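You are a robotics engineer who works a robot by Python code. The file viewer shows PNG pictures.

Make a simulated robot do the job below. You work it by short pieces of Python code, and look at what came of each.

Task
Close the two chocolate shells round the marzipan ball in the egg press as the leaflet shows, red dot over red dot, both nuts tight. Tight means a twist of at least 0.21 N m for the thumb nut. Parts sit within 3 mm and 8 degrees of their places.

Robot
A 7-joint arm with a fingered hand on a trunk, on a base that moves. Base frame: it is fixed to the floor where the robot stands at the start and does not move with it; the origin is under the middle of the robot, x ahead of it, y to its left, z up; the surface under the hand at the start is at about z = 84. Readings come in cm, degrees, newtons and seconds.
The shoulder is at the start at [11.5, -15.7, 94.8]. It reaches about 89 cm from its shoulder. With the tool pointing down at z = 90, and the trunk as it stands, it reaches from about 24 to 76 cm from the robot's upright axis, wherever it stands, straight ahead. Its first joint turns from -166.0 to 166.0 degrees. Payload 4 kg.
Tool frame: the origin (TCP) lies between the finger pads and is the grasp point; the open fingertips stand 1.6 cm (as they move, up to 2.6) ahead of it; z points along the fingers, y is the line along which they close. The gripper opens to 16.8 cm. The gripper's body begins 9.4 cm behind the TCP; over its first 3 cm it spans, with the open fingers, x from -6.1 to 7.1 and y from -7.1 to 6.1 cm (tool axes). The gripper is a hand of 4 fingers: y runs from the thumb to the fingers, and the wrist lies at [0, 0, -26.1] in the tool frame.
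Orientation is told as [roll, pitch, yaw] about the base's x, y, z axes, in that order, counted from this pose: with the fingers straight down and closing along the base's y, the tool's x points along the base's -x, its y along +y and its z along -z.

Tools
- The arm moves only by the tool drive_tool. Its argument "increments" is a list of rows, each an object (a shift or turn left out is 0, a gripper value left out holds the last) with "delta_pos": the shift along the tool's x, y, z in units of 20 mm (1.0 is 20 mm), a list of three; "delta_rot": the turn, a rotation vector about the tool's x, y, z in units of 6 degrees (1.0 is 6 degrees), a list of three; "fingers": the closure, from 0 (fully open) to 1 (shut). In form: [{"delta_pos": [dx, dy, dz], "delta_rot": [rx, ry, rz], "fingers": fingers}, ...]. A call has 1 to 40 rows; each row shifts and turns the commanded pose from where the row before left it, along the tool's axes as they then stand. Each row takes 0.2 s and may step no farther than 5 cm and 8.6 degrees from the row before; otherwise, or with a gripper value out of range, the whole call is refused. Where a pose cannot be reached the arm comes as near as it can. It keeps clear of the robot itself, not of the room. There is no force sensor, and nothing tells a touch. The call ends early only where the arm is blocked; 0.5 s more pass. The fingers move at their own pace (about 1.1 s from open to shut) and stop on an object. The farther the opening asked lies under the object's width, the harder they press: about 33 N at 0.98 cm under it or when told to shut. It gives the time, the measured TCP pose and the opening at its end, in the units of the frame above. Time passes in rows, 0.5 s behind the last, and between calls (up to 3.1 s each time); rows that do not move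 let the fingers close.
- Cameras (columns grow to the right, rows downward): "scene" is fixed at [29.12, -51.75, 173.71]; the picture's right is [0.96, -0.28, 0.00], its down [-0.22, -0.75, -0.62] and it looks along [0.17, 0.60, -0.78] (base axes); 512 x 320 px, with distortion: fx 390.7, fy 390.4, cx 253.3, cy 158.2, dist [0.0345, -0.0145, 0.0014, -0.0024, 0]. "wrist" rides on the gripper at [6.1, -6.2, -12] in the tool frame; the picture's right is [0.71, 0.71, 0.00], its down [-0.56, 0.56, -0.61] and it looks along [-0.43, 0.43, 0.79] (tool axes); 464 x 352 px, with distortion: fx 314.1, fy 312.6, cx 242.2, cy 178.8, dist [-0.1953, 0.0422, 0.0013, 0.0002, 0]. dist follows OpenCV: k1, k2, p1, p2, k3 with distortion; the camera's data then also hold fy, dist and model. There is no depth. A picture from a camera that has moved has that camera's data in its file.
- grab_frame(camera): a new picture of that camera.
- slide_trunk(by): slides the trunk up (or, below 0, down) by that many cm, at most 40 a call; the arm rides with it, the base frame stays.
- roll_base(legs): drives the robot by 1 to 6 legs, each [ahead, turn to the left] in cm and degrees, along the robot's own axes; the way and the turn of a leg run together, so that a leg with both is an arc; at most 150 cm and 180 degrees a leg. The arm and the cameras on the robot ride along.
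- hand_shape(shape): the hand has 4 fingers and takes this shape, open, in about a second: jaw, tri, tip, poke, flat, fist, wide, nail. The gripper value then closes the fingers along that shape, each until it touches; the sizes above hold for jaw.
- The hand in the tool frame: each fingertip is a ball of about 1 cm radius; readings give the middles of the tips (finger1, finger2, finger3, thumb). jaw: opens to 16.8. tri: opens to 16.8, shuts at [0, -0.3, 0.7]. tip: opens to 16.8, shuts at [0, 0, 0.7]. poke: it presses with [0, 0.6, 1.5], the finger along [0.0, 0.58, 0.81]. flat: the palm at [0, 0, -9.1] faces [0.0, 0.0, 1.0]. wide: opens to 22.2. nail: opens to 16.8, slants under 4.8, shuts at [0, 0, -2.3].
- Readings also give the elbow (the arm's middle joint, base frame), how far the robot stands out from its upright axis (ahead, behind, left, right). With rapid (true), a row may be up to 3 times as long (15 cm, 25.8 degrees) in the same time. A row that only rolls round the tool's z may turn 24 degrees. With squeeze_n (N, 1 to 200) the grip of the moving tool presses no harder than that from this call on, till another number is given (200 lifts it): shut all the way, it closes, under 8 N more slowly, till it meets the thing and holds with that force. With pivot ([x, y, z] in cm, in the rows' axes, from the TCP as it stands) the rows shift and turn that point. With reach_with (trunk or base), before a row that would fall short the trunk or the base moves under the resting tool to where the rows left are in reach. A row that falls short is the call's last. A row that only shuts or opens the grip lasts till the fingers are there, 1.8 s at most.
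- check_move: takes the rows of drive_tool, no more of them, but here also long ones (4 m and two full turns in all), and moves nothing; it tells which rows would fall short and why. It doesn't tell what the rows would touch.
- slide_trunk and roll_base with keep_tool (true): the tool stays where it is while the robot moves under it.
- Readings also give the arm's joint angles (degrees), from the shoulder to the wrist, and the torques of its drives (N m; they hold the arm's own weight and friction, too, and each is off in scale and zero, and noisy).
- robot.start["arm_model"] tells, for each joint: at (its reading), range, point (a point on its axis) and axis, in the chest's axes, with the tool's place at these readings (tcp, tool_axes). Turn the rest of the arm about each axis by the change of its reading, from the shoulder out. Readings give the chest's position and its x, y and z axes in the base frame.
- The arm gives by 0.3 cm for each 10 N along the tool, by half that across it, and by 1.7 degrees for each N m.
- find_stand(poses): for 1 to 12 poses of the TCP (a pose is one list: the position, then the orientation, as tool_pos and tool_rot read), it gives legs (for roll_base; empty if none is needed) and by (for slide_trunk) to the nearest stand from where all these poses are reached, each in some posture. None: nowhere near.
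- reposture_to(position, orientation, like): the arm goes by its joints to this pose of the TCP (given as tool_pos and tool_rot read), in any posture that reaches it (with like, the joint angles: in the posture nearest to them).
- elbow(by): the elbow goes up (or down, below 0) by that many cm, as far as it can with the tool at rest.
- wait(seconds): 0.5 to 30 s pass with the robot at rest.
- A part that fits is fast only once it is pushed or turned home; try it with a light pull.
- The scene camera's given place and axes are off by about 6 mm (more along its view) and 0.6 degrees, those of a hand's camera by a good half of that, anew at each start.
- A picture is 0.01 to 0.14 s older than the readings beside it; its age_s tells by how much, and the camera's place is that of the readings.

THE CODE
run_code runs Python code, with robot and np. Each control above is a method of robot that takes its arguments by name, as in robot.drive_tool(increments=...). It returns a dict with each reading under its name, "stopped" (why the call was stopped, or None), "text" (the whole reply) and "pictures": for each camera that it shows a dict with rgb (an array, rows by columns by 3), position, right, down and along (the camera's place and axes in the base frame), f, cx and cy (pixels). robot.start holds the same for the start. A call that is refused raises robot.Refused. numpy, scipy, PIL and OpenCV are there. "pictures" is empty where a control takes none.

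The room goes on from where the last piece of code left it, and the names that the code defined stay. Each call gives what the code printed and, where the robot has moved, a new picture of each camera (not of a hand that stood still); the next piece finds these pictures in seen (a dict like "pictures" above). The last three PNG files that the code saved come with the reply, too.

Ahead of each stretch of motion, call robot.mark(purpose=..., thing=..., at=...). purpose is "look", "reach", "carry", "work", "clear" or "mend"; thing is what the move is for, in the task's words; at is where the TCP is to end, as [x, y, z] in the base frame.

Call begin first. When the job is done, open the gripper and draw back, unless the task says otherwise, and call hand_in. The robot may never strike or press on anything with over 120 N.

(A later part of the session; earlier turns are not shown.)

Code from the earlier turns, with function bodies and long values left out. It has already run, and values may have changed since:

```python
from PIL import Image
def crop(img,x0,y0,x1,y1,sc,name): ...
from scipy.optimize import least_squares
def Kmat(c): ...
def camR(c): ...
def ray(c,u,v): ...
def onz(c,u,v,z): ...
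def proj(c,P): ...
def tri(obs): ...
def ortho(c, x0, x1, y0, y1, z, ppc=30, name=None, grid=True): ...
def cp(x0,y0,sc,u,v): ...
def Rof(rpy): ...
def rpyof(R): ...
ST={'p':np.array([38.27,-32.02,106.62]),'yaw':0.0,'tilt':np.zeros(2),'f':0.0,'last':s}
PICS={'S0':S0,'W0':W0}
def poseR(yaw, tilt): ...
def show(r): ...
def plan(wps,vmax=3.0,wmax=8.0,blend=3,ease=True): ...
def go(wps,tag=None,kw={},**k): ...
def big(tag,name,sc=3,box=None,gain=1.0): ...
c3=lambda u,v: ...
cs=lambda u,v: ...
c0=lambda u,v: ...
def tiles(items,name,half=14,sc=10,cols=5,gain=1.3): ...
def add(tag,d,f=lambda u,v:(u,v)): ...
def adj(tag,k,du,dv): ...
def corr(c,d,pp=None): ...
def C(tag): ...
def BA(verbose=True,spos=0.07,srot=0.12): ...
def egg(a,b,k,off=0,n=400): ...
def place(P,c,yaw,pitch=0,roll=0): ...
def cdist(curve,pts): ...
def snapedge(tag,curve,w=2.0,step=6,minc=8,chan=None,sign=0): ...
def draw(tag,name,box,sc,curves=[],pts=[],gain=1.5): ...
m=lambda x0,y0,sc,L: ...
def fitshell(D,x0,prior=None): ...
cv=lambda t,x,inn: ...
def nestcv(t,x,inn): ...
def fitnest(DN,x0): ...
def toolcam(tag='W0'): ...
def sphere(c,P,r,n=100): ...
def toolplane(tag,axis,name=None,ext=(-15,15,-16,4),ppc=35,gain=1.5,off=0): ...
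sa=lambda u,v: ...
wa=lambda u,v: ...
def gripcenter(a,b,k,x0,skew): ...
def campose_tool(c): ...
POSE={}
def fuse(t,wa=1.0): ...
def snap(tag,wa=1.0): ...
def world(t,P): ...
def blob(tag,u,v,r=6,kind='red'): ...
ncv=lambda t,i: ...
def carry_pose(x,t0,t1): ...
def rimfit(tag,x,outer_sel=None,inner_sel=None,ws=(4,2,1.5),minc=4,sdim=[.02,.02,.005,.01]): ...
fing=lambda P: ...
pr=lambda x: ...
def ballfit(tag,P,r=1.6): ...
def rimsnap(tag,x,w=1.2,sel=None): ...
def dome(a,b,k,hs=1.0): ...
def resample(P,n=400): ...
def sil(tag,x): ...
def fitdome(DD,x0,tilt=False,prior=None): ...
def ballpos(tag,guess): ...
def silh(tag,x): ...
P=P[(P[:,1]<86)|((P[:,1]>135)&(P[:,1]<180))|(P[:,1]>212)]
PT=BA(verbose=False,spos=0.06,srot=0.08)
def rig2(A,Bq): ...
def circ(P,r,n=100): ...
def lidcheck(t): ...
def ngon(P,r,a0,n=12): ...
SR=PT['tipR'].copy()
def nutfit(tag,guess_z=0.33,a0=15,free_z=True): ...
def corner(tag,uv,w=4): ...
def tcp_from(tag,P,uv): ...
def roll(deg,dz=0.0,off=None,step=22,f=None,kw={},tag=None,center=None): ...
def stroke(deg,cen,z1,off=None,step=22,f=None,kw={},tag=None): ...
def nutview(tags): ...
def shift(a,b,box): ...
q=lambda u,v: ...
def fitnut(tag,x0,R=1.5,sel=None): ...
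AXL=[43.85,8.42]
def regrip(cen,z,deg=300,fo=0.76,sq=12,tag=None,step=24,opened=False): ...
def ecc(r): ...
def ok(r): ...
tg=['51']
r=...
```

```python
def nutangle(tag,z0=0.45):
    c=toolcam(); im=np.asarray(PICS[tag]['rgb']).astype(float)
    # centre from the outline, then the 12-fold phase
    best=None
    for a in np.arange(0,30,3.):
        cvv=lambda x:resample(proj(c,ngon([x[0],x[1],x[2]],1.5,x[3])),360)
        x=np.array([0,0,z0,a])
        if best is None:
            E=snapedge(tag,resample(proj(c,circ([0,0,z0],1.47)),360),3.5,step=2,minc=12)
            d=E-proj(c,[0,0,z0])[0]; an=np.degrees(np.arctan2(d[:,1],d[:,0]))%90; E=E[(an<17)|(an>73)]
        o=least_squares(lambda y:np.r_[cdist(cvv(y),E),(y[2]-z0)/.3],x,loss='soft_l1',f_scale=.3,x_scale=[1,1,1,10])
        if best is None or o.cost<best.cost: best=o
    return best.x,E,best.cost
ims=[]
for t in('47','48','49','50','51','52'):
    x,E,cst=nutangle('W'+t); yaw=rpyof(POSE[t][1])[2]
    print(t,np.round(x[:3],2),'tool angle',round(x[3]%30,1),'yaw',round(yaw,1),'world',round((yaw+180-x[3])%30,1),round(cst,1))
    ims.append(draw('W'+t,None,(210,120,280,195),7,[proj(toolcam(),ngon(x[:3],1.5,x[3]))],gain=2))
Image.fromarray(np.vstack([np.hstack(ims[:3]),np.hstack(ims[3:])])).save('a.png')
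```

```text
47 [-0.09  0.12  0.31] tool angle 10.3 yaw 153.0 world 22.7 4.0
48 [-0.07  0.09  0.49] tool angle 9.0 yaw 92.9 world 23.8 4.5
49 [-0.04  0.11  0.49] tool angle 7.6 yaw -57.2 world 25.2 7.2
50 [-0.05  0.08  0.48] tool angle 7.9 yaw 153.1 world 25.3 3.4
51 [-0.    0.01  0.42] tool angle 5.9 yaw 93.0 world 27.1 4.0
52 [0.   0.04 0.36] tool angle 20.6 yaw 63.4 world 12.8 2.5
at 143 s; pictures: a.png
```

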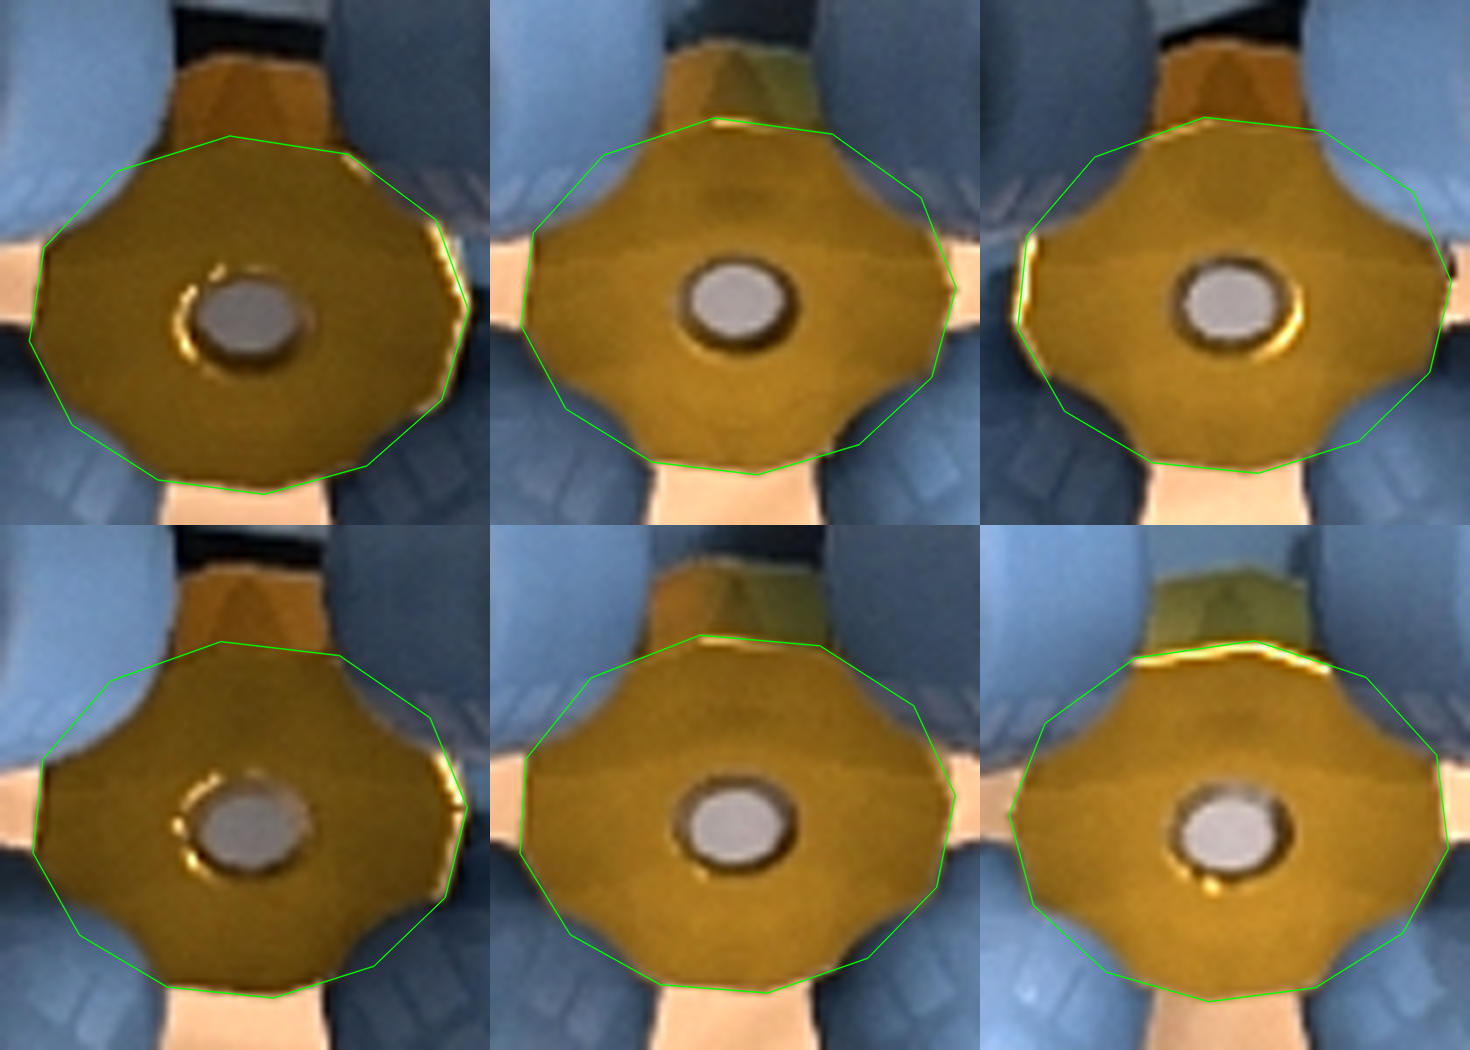

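```python
def hold(sq,n=1):
    r=robot.drive_tool(increments=[{'delta_pos':[0.,0.,0.],'delta_rot':[0.,0.,0.],'fingers':1.0}]*n,squeeze_n=sq); ST.update(f=1.0,last=r); show(r); return r
def turn(deg,n,tag=None,sq=None,lead=0):
    rows=[{'delta_pos':[0.,0.,0.],'delta_rot':[0.,0.,0.],'fingers':1.0}]*lead+[{'delta_pos':[0.,0.,0.],'delta_rot':[0.,0.,deg/n/6],'fingers':1.0}]*n
    r=robot.drive_tool(increments=rows,**({'squeeze_n':sq} if sq else {})); ST.update(yaw=ST['yaw']-deg,f=1.0,last=r); print('turn',deg,'aim yaw',ST['yaw']); show(r)
    if tag:
        snap(tag,0.1); x,E,cst=nutangle('W'+tag); yaw=rpyof(POSE[tag][1])[2]
        print(' nut',np.round(x[:3],2),'tool angle',round(x[3]%30,1),'world',round((yaw+180-x[3])%30,1),round(cst,1))
    return r
r=turn(12,3,tag='53',sq=26,lead=1)
nutview(['52','53'])
```

```text
turn 12 aim yaw 50.99999999999983
stopped: None | t 144.2 pos [43.84, 8.34, 96.67] rot [0.1, -0.1, 51.6] gap 2.71
 tips [[2.09, 0.0, 0.64], [0.02, 2.05, 0.57], [-2.14, 0.02, 0.55], [-0.01, -2.05, 0.5]]
 q [63.0, -100.1, 13.7, 93.3, -0.5, 73.0, -104.0] 
 tq [1.2, 0.95, -10.79, -5.74, 0.39, 0.25, 0.44] elbow [21.18, -9.16, 127.48] trunk [-51.2, 7.8]
 campose [43.9   8.47 96.52] [ 0.11 -0.17 51.69]
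 nut [0.01 0.05 0.34] tool angle 12.2 world 9.4 4.0
at 144 s; pictures: scene, wrist, a.png
```

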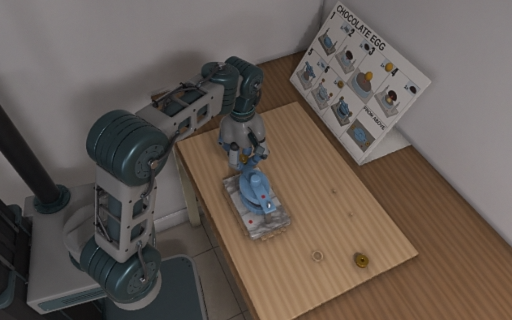

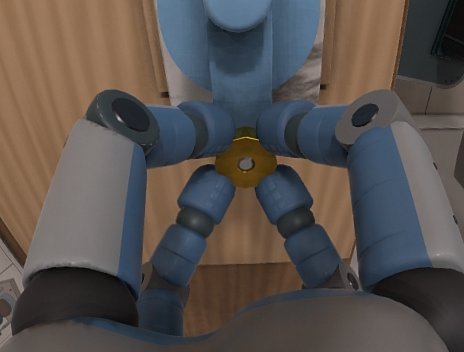

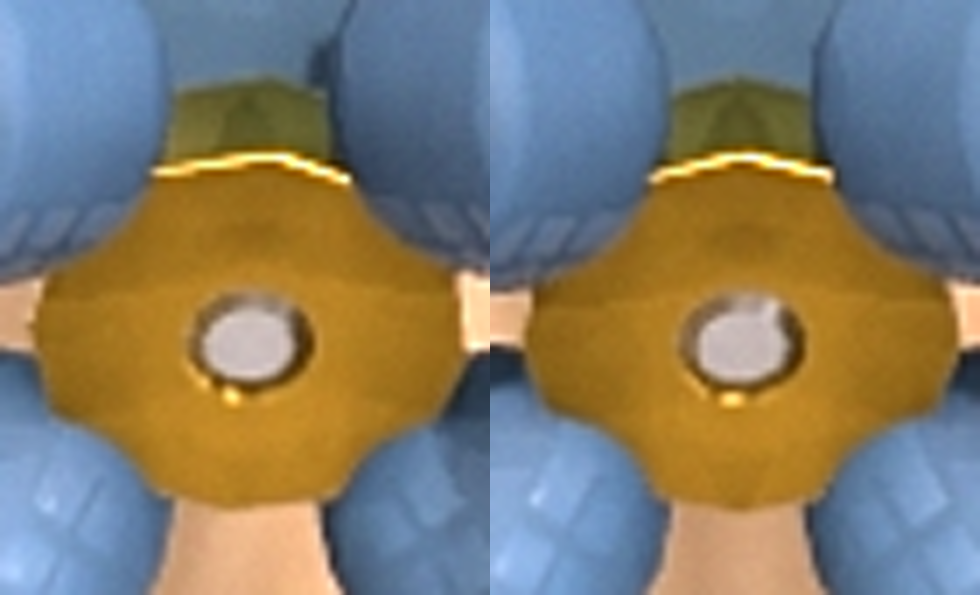

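```python
def moved(P,box,t='S53'):
    uv=proj(C('S35'),P)[0]; d=shift('S35',t,box); return onz(C(t),*(uv+d),P[2])
NB=moved(PT['nutB'],(348,245,378,275)); print(NB, NB-PT['nutB'])
v=onz(C('W33'),*cp(150,50,5,473,973),86.72); print(v)
best=None
for a in range(0,30,3):
    x,E,e=fitnut('W34',np.r_[PT['nutB'],a],sel=lambda E:E[:,1]>278)
    if best is None or e<best[2]: best=(x,E,e)
print(np.round(best[0],2),best[2]); aB=best[0][3]%30
yawB=aB+15+30*round((50-aB-15)/30); print(yawB)
draw('W34','b.png',(215,245,275,305),12,[proj(C('W34'),ngon(best[0][:3],1.5,aB))],gain=1.6)
robot.mark(purpose='clear',thing='first thumb nut',at=[AXL[0],AXL[1],100])
r=go([dict(f=0.73)],blend=1)
r=go([dict(p=[AXL[0],AXL[1],100.0],v=1.7)],blend=2,tag='54'); fuse('54',.2)
big('W54','a.png',3,gain=1.5);big('S54','c.png',10,(215,135,300,240),gain=1.5)
```

```text
[ 64.9392375  -21.93612187  86.72876999] [-0.27246769  0.13483756  0.        ]
[ 65.15754674 -22.09518655  86.72      ]
[ 65.4  -22.01  86.66  14.71] 0.20578931906233713
59.70914511738292
rows 1 aim [43.85  8.42 96.65 51.    0.    0.    0.73]
stopped: None | t 145.4 pos [43.84, 8.3, 96.66] rot [0.1, 0.0, 51.0] gap 4.57
 tips [[3.14, 0.04, 0.61], [0.05, 3.16, 0.65], [-3.24, 0.0, 0.74], [-0.08, -3.22, 0.75]]
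 q [63.0, -100.1, 13.7, 93.2, -0.4, 73.1, -103.4] 
 tq [-0.1, 0.3, -10.76, -6.46, -0.03, -0.05, 0.02] elbow [21.18, -9.16, 127.48] trunk [-51.2, 7.8]
rows 3 aim [ 43.85   8.42 100.    51.     0.     0.     0.73]
stopped: None | t 146.3 pos [43.98, 8.44, 100.02] rot [0.1, -0.1, 51.0] gap 4.55
 tips [[3.23, 0.01, 0.56], [0.05, 3.16, 0.65], [-3.24, 0.0, 0.74], [-0.08, -3.22, 0.75]]
 q [60.6, -98.0, 11.4, 89.6, -0.6, 79.0, -103.0] 
 tq [-0.39, 0.76, -10.22, -6.62, 0.04, 0.09, 0.0] elbow [21.13, -9.37, 127.99] trunk [-51.2, 7.8]
 campose [43.88  8.39 99.95] [ 0.13 -0.07 51.06]
at 146 s; pictures: scene, wrist, b.png, a.png, c.png
```

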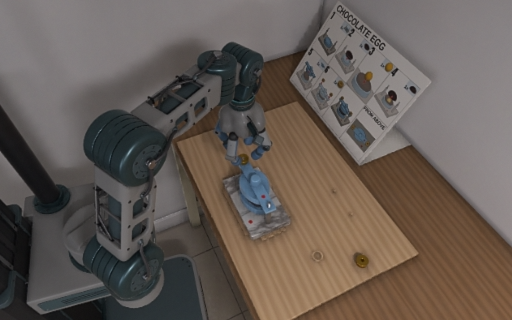

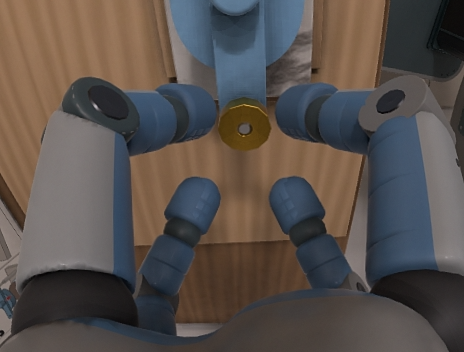

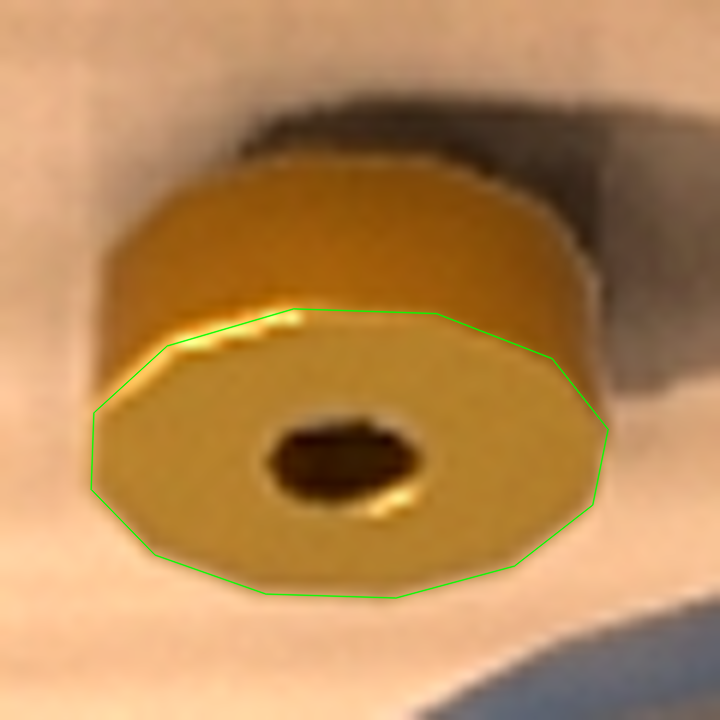

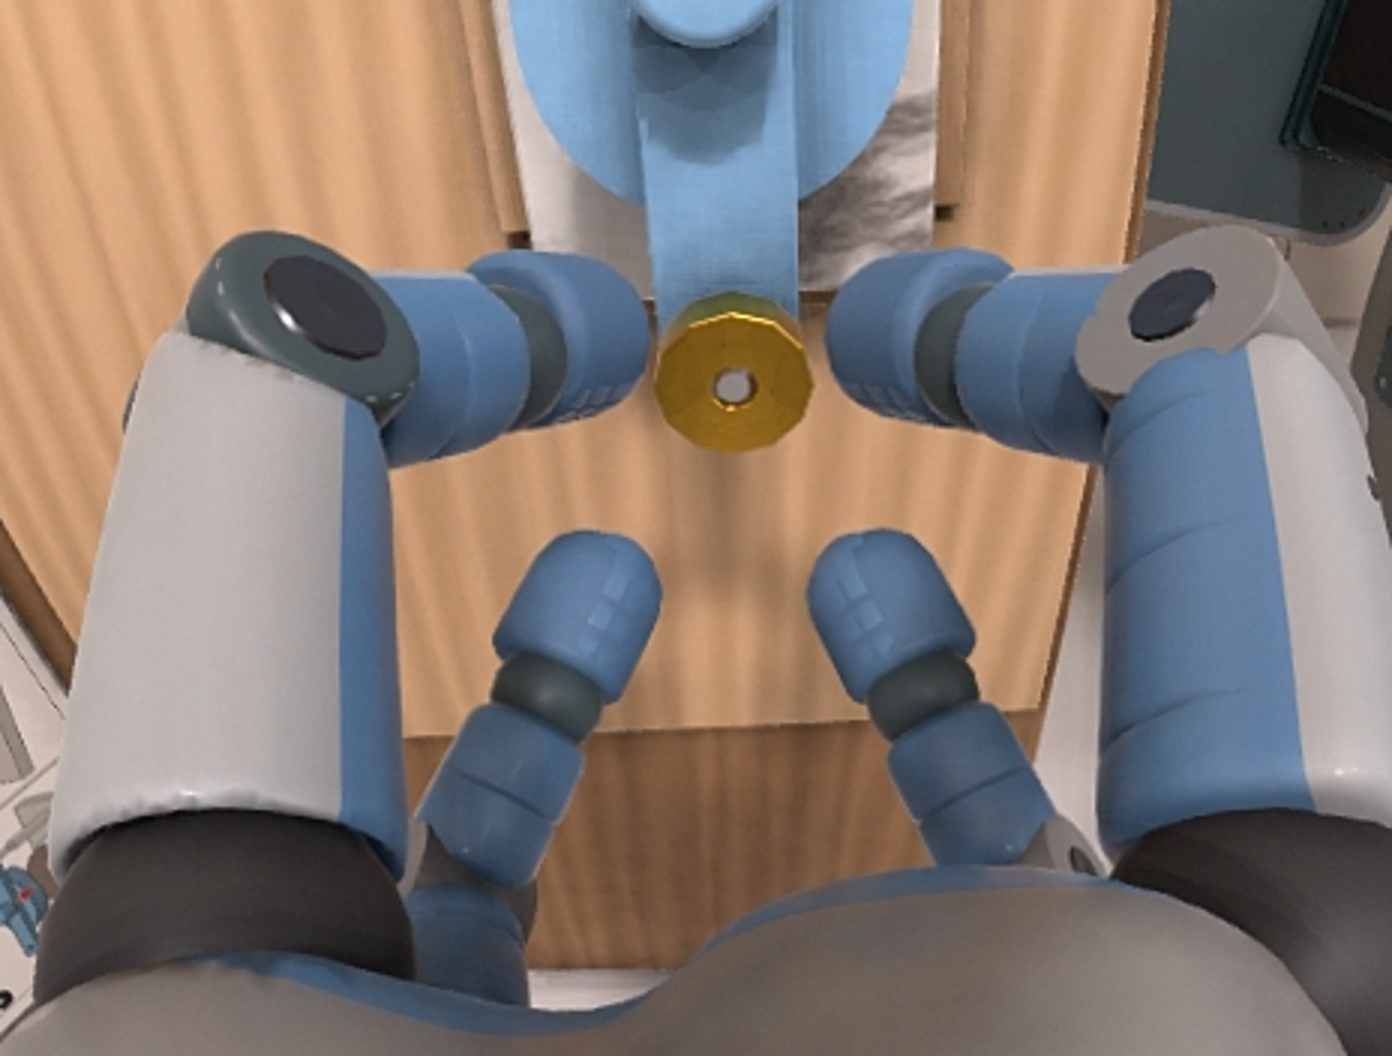

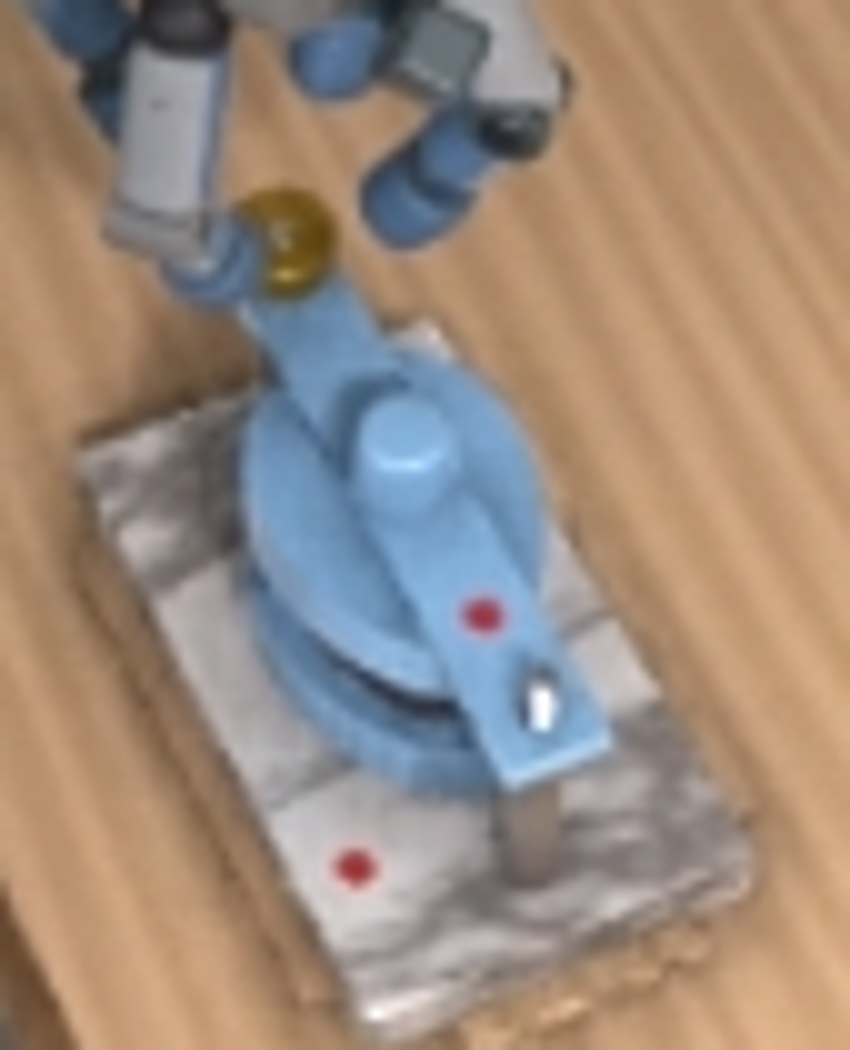

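```python
robot.mark(purpose='reach',thing='second thumb nut',at=[NB[0],NB[1],87.05])
r=go([dict(p=[59.5,-14.2,99.6],yaw=58),dict(p=[NB[0],NB[1],94],yaw=59.7),dict(p=[NB[0],NB[1],90.0],v=1.3)],tag='55'); fuse('55',.2)
xB,E,e=fitnut('W55',np.r_[NB,aB],sel=lambda E:E[:,1]>125); print(np.round(xB,2),e)
pB=onz(C('W55'),*proj(C('W55'),xB[:3])[0],86.72); print(pB)
draw('W55','a.png',(150,50,350,250),5,[proj(C('W55'),ngon(xB[:3],1.5,xB[3]))]);
```

```text
rows 18 aim [ 64.94 -21.94  90.    59.7    0.     0.     0.73]
stopped: None | t 150.2 pos [65.04, -22.04, 89.99] rot [0.2, -0.1, 59.4] gap 4.55
 tips [[3.23, 0.01, 0.56], [0.05, 3.16, 0.65], [-3.24, 0.0, 0.74], [-0.08, -3.22, 0.75]]
 q [57.1, -47.8, 47.7, 52.8, -0.2, 79.6, -158.5] 
 tq [0.4, 0.24, -16.46, -6.67, 0.04, -0.14, -0.03] elbow [36.54, -17.44, 117.69] trunk [-51.2, 7.8]
 campose [ 65.03 -22.05  89.99] [ 0.000e+00 -3.000e-02  5.943e+01]
[ 64.98 -21.78  86.44  14.31] 0.22833582483614934
[ 65.0240178 -21.9355674  86.72     ]
at 150 s; pictures: scene, wrist, a.png
```

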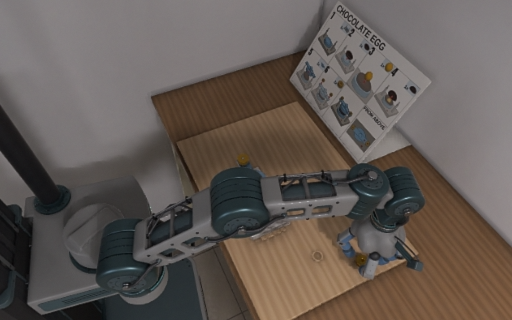

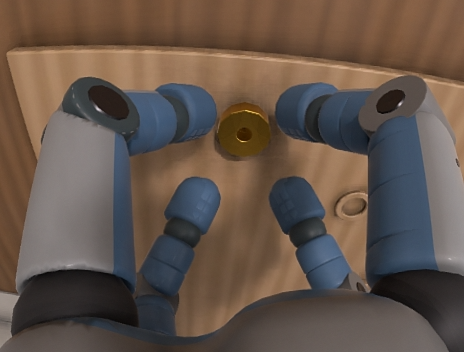

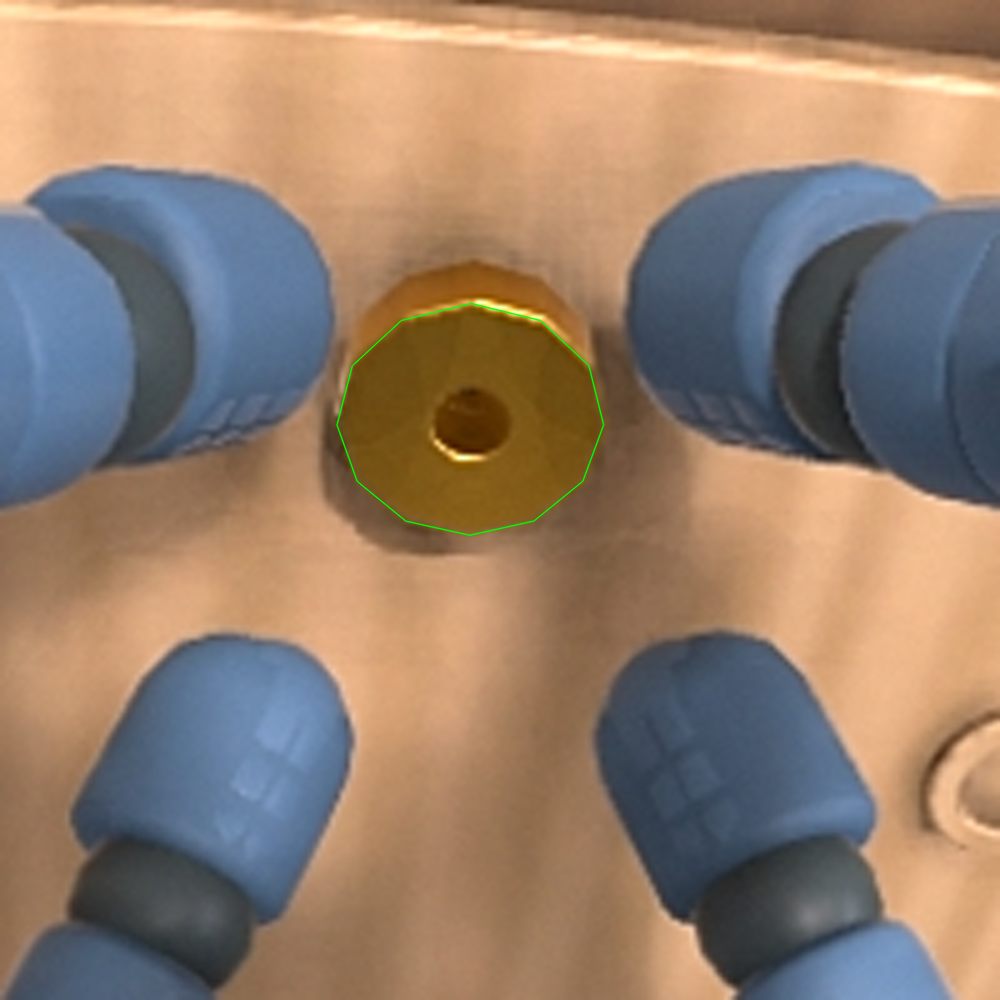

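```python
r=go([dict(p=[64.96,-21.88,87.9],f=0.75,v=1.1),dict(p=[64.96,-21.88,87.06],v=0.45)],blend=2)
r=go([dict(f=1.0),dict(n=1)],blend=1,kw=dict(squeeze_n=12),tag='56'); print('ecc',ecc(r))
assert 2.0<r['finger_gap']<3.0
SR2=moved(SR,(262,195,290,235),'S44'); print(SR2)
robot.mark(purpose='carry',thing='second thumb nut',at=[SR2[0],SR2[1],97.0])
r=go([dict(p=[64.96,-21.88,88.5],v=0.9),dict(p=[64,-21,93],v=2.5),dict(p=[56,-14.3,100.8],yaw=66),dict(p=[SR2[0]+.8,SR2[1]-.7,100.8],yaw=70),dict(p=[SR2[0],SR2[1],100.4],v=0.6)],tag='57'); fuse('57',.2)
draw('W57','a.png',(190,80,300,210),8,[proj(C('W57'),circ(SR2,.33)),proj(C('W57'),circ(np.r_[SR2[:2],94.7],.49))],gain=1.8);
```

```text
rows 5 aim [ 64.96 -21.88  87.06  59.7    0.     0.     0.75]
stopped: None | t 151.5 pos [64.99, -22.09, 87.08] rot [0.1, -0.1, 59.4] gap 4.32
 tips [[3.09, -0.04, 0.66], [0.03, 3.17, 0.76], [-3.07, 0.08, 0.64], [-0.02, -2.96, 0.53]]
 q [58.4, -49.5, 49.4, 55.5, -0.1, 75.1, -158.2] 
 tq [0.51, 0.0, -16.83, -6.22, -0.05, -0.12, -0.02] elbow [36.91, -17.48, 117.28] trunk [-51.2, 7.8]
rows 2 aim [ 64.96 -21.88  87.06  59.7    0.     0.     1.  ]
stopped: None | t 153.0 pos [64.98, -22.11, 87.07] rot [0.1, -0.1, 59.4] gap 2.37
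 tips [[2.06, 0.0, 0.6], [0.02, 2.14, 0.7], [-2.22, 0.01, 0.55], [0.01, -2.12, 0.73]]
 q [58.4, -49.5, 49.4, 55.5, -0.1, 75.1, -158.2] 
 tq [0.16, 0.46, -16.98, -6.67, -0.02, -0.06, 0.02] elbow [36.91, -17.48, 117.28] trunk [-51.2, 7.8]
 campose [ 64.87 -22.06  87.08] [ 8.000e-02 -1.000e-02  5.938e+01]
ecc 0.08062257748298557
[46.33977765 -6.20508519 96.24842036]
rows 16 aim [ 46.34  -6.21 100.4   70.     0.     0.     1.  ]
stopped: None | t 156.7 pos [46.31, -6.31, 100.37] rot [-0.1, -0.2, 69.9] gap 2.45
 tips [[2.06, 0.0, 0.6], [0.02, 2.14, 0.7], [-2.22, 0.01, 0.55], [0.0, -2.07, 0.61]]
 q [73.5, -88.3, 9.7, 90.7, -0.7, 79.4, -144.4] 
 tq [0.06, 0.59, -9.83, -6.4, -0.09, -0.15, 0.04] elbow [18.26, -14.02, 128.14] trunk [-51.2, 7.8]
 campose [ 46.33  -6.3  100.38] [-4.000e-02 -1.400e-01  6.995e+01]
at 157 s; pictures: scene, wrist, a.png
```

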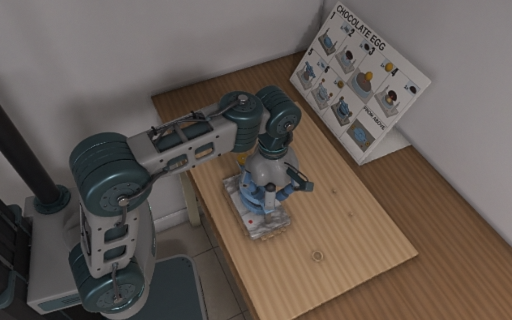

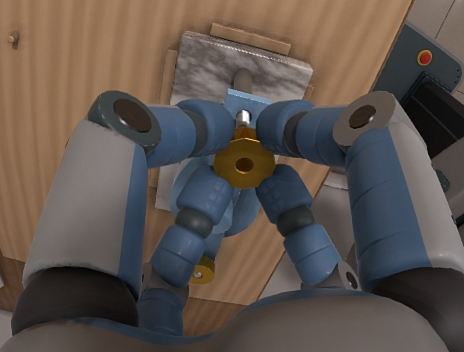

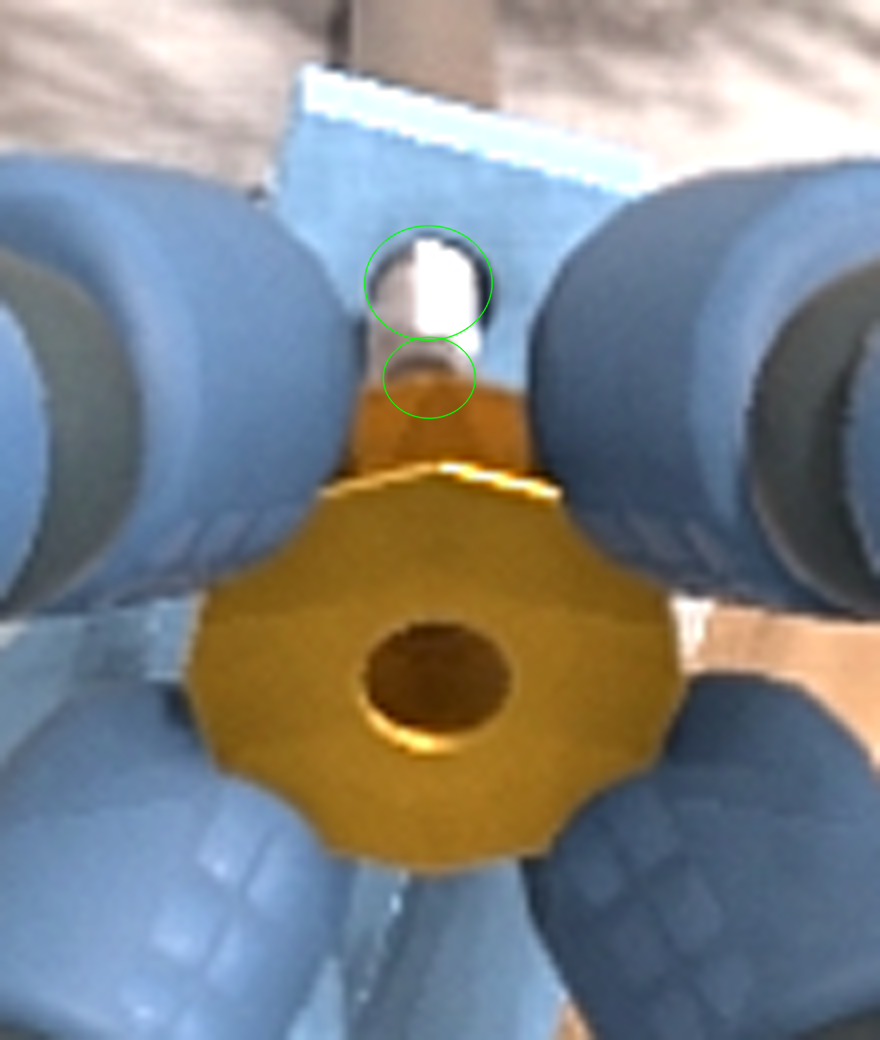

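```python
nt=onz(toolcam(),*cp(190,80,8,436,683),0.36); print('nut in tool',nt)
st=onz(C('W57'),*cp(190,80,8,423,389),96.25); nw=world('57',nt); print('stud',st,'nut',nw,'d',st-nw,'tcp',POSE['57'][0])
AR=(st[:2]*0.7+SR2[:2]*0.3); TR=AR-(poseR(70,[0,0])@nt)[:2]; print(AR,TR)
r=go([dict(p=[TR[0]-.05,TR[1]+.03,98.8],v=0.8),dict(p=[TR[0]-.05,TR[1]+.03,98.3],v=0.3)],blend=2,tag='58'); fuse('58',.1)
for t in('57','58'):
    P=onz(C('W57'),*corner('W57',(182.3,35.5)),87.15) if t=='57' else P
    uv=corner('W'+t,proj(C('W'+t),P)[0]); print(t,uv,POSE[t][0],POSE[t][0][:2]+(P[:2]-onz(C('W'+t),*uv,P[2])[:2]))
PREF=P
```

```text
nut in tool [-0.10174322  0.06788237  0.36      ]
stud [46.33879708 -6.10460605 96.25      ] nut [ 46.2958791   -6.17471095 100.01781914] d [ 0.04291799  0.0701049  -3.76781914] tcp [ 46.32403511  -6.29433837 100.37761938]
[46.33909125 -6.13474979] [46.36808159 -6.25357428]
rows 5 aim [46.32 -6.22 98.3  70.    0.    0.    1.  ]
stopped: None | t 158.1 pos [46.21, -6.37, 98.17] rot [0.0, -0.2, 69.9] gap 2.45
 tips [[2.06, 0.0, 0.6], [0.02, 2.14, 0.7], [-2.22, 0.01, 0.55], [0.0, -2.07, 0.61]]
 q [74.3, -89.1, 10.7, 93.6, -0.6, 75.5, -144.6] 
 tq [-0.52, 0.62, -10.01, -6.85, -0.01, 0.0, 0.02] elbow [18.68, -13.74, 128.15] trunk [-51.2, 7.8]
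 campose [46.3  -6.45 98.16] [-0.1  -0.18 69.9 ]
57 [182.22847   33.122528] [ 46.32403511  -6.29433837 100.37761938] [46.32402102 -6.29431735]
58 [177.53976   40.366623] [46.25702    -6.40079976 98.17071173] [46.3717551 -6.3467783]
at 158 s; pictures: scene, wrist
```

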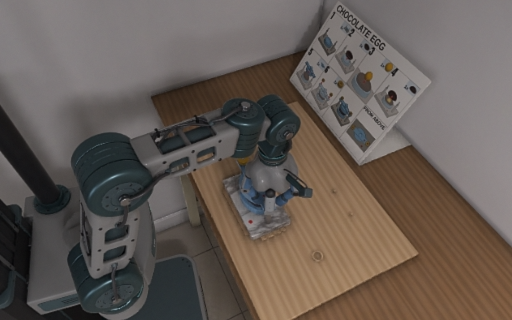

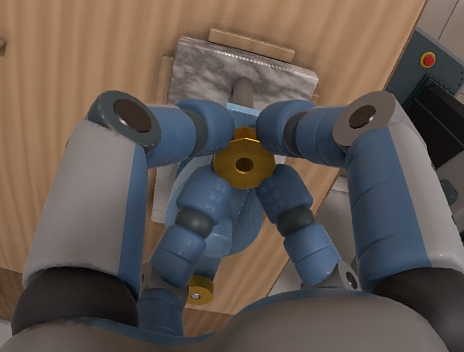

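```python
r=go([dict(p=[46.34,-6.14,98.2],n=1),dict(p=[46.34,-6.14,97.7],v=0.25)],blend=2)
if r['joint torques'][3]<-5.8:
    r=go([dict(p=[46.34,-6.14,97.02],v=0.25)],blend=2)
snap('59',.1)
uv=corner('W59',proj(C('W59'),PREF)[0]); print(POSE['59'][0],POSE['59'][0][:2]+(PREF[:2]-onz(C('W59'),*uv,PREF[2])[:2]))
nutview(['58','59','38'])
```

```text
rows 4 aim [46.34 -6.14 97.7  70.    0.    0.    1.  ]
stopped: None | t 159.4 pos [46.34, -6.26, 97.64] rot [0.0, -0.2, 69.9] gap 2.45
 tips [[2.06, 0.0, 0.6], [0.02, 2.14, 0.7], [-2.22, 0.01, 0.55], [0.0, -2.07, 0.61]]
 q [74.3, -89.3, 11.0, 94.3, -0.6, 74.5, -144.4] 
 tq [0.57, 0.26, -10.38, -6.29, -0.05, -0.12, -0.01] elbow [18.61, -14.14, 128.13] trunk [-51.2, 7.8]
rows 4 aim [46.34 -6.14 97.02 70.    0.    0.    1.  ]
stopped: None | t 160.5 pos [46.28, -6.36, 97.09] rot [0.0, -0.2, 69.9] gap 2.41
 tips [[2.06, 0.0, 0.6], [0.02, 2.14, 0.7], [-2.22, 0.01, 0.55], [0.0, -2.07, 0.61]]
 q [74.5, -89.5, 11.3, 95.2, -0.6, 73.4, -144.5] 
 tq [0.13, 0.21, -10.56, -6.5, -0.08, -0.43, 0.0] elbow [19.04, -13.67, 127.76] trunk [-51.2, 7.8]
 campose [46.25 -6.31 97.1 ] [ 2.000e-02 -1.700e-01  6.989e+01]
[46.27075688 -6.3271057  97.09136889] [46.35822406 -6.22687454]
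at 161 s; pictures: scene, wrist, a.png
```

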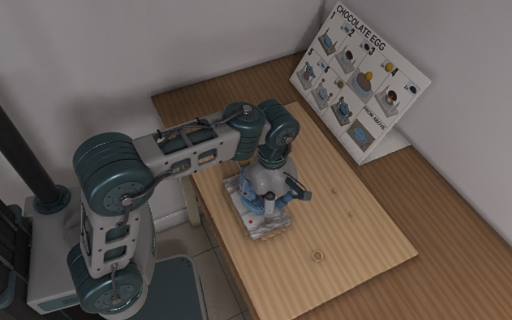

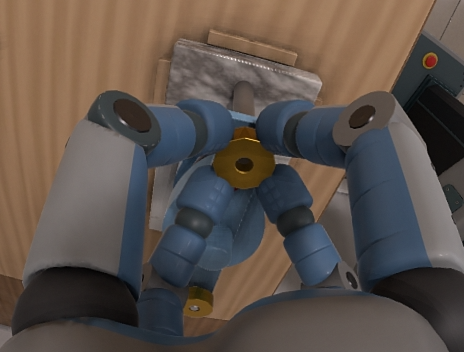

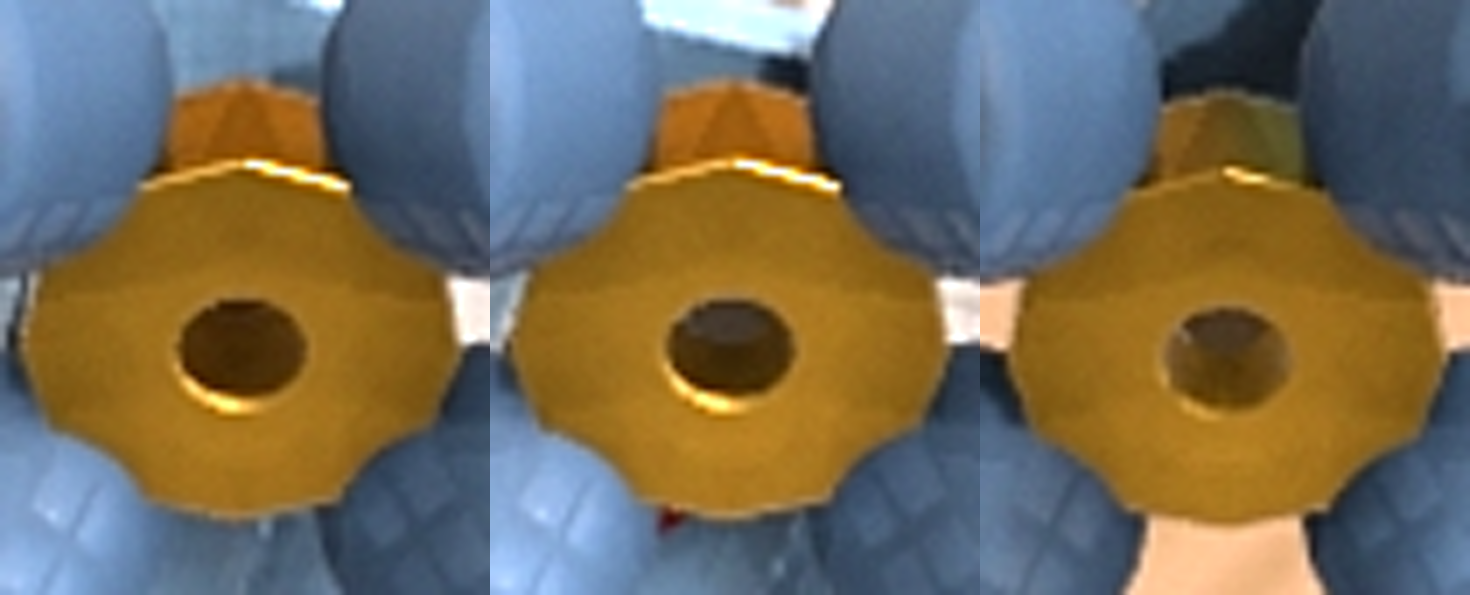

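```python
AXR=[46.32,-6.13]
robot.mark(purpose='work',thing='second thumb nut',at=[AXR[0],AXR[1],96.65])
r=stroke(300,AXR,96.87,off=[-.08,.06],tag='60'); print('ecc',ecc(r))
nutview(['59','60','40'])
```

```text
stroke 300 aim [46.42 -6.15 96.87] -230.0
stopped: None | t 163.9 pos [46.27, -6.28, 96.9] rot [0.2, -0.1, 129.8] gap 2.5
 tips [[2.06, 0.0, 0.6], [-0.02, 2.16, 0.58], [-2.22, 0.01, 0.55], [-0.04, -2.09, 0.65]]
 q [70.0, -85.0, 8.8, 98.1, -0.2, 73.3, 155.4] 
 tq [-0.39, 0.29, -9.6, -6.08, 0.04, -0.2, 0.02] elbow [19.05, -13.55, 127.69] trunk [-51.2, 7.8]
 campose [46.42 -6.22 97.01] [ 7.0000e-02 -1.5000e-01  1.2973e+02]
ecc 0.08732124598286503
at 164 s; pictures: scene, wrist, a.png
```

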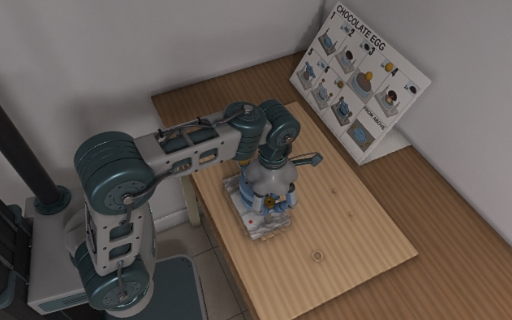

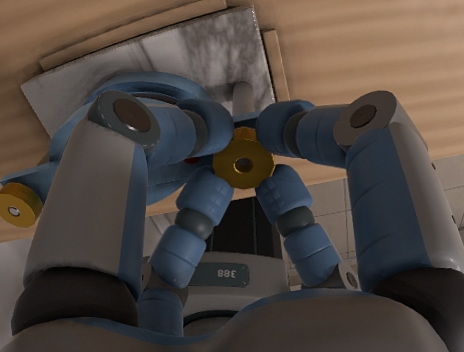

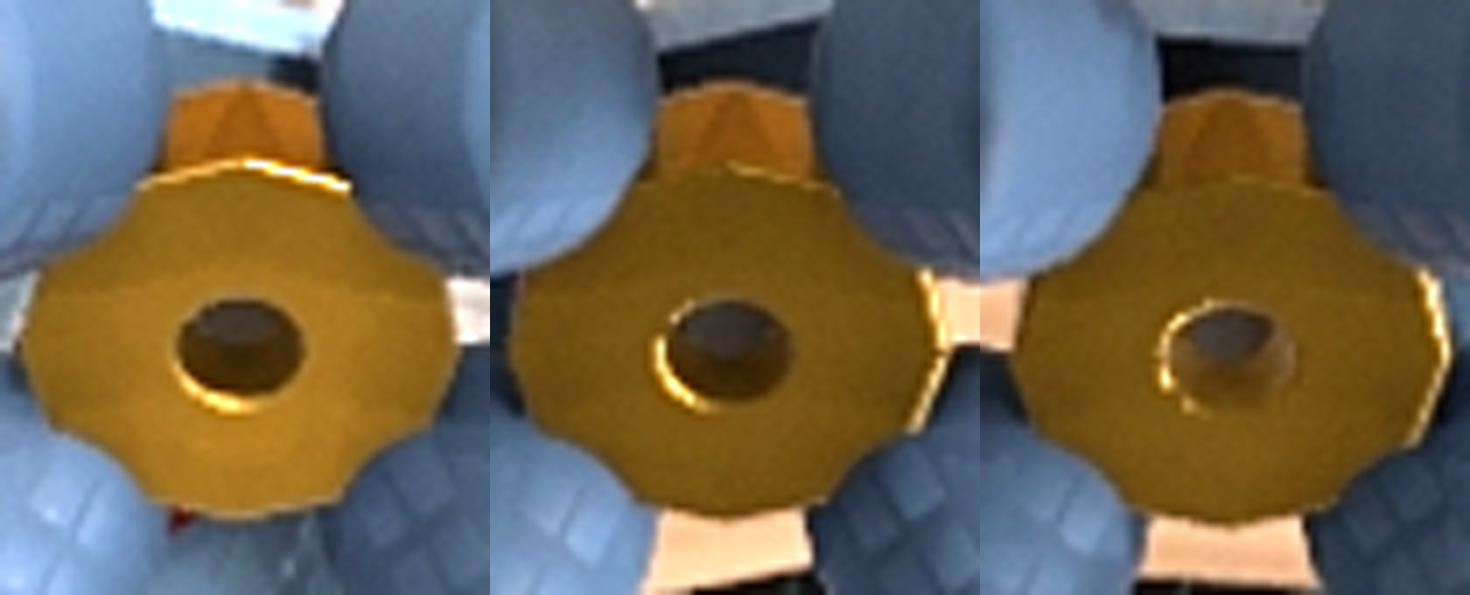

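```python
tg=[]
for i,(z0,z1) in enumerate([(96.87,96.75),(96.82,96.71),(96.80,96.69)]):
    r=regrip(AXR,z0,deg=300,sq=12); print('ecc',ecc(r))
    if not ok(r): break
    r=stroke(300,AXR,z1,tag=str(61+i)); tg.append(str(61+i)); print('ecc',ecc(r))
    if not ok(r): break
nutview(tg)
```

```text
regrip aim [46.32 -6.13 96.87] 70.0
stopped: None | t 168.8 pos [46.25, -6.2, 96.71] rot [0.3, 0.0, 69.7] gap 2.4
 tips [[2.15, -0.07, 0.7], [-0.07, 2.06, 0.69], [-2.22, 0.01, 0.55], [-0.01, -2.18, 0.71]]
 q [69.1, -84.1, 8.2, 99.1, -0.3, 73.0, -144.6] 
 tq [-0.02, 0.23, -9.36, -6.27, -0.06, -0.11, -0.01] elbow [18.82, -13.53, 127.94] trunk [-50.9, 8.1]
ecc 0.06946221994724915
stroke 300 aim [46.32 -6.13 96.75] -230.0
stopped: None | t 172.4 pos [46.27, -6.28, 96.77] rot [0.0, -0.1, 129.8] gap 2.39
 tips [[2.07, -0.03, 0.58], [-0.07, 2.06, 0.69], [-2.11, -0.03, 0.62], [0.01, -2.09, 0.68]]
 q [70.9, -86.1, 9.1, 98.3, 0.1, 72.7, 155.4] 
 tq [0.18, 0.12, -9.87, -5.21, -0.27, 0.58, 0.03] elbow [18.93, -13.58, 127.75] trunk [-50.9, 8.1]
 campose [46.42 -6.33 96.68] [-1.0000e-02  7.0000e-02  1.2969e+02]
ecc 0.024999999999999956
regrip aim [46.32 -6.13 96.82] 70.0
stopped: None | t 177.5 pos [46.44, -6.23, 96.69] rot [-0.1, -0.1, 70.2] gap 2.3
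 tips [[2.13, 0.05, 0.7], [-0.02, 2.25, 0.54], [-2.11, -0.03, 0.62], [-0.03, -1.97, 0.69]]
 q [68.1, -83.1, 7.4, 100.0, -0.1, 72.6, -145.1] 
 tq [-0.15, -0.22, -9.61, -5.76, -0.18, 0.46, -0.09] elbow [18.93, -13.78, 127.8] trunk [-50.9, 8.1]
ecc 0.14035668847618202
stroke 300 aim [46.32 -6.13 96.71] -230.0
stopped: None | t 180.9 pos [46.44, -6.11, 96.65] rot [-0.2, 0.1, 129.8] gap 2.37
 tips [[2.11, -0.01, 0.54], [-0.02, 2.25, 0.54], [-2.17, -0.05, 0.67], [-0.03, -1.97, 0.69]]
 q [70.7, -85.9, 9.0, 98.6, 0.0, 72.1, 155.3] 
 tq [1.58, 0.84, -9.99, -5.89, 0.26, 0.41, 0.01] elbow [19.0, -13.71, 128.13] trunk [-50.9, 8.1]
 campose [46.42 -6.21 96.61] [ -0.37   0.21 129.85]
ecc 0.14317821063276356
regrip aim [46.32 -6.13 96.8 ] 70.0
stopped: None | t 185.8 pos [46.33, -6.17, 96.68] rot [0.3, 0.1, 70.0] gap 2.53
 tips [[2.11, -0.01, 0.54], [0.01, 2.08, 0.6], [-2.17, -0.05, 0.67], [0.06, -2.16, 0.53]]
 q [67.8, -82.7, 7.4, 100.1, -0.2, 72.8, -144.7] 
 tq [0.42, 0.29, -9.66, -6.85, -0.09, -0.22, 0.01] elbow [18.89, -13.7, 127.82] trunk [-50.9, 8.1]
ecc 0.050000000000000044
stroke 300 aim [46.32 -6.13 96.69] -230.0
stopped: None | t 189.4 pos [46.3, -6.23, 96.53] rot [0.3, 0.1, 130.0] gap 2.53
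 tips [[2.15, 0.04, 0.73], [0.01, 2.08, 0.6], [-2.17, -0.05, 0.67], [0.06, -2.16, 0.53]]
 q [71.1, -86.4, 9.6, 98.3, 0.5, 72.3, 154.8] 
 tq [-0.35, 0.43, -9.39, -6.61, -0.14, -0.15, -0.06] elbow [19.0, -13.58, 128.01] trunk [-50.9, 8.1]
 campose [46.44 -6.26 96.64] [3.3000e-01 1.0000e-01 1.3001e+02]
ecc 0.041231056256176644
at 189 s; pictures: scene, wrist, a.png
```

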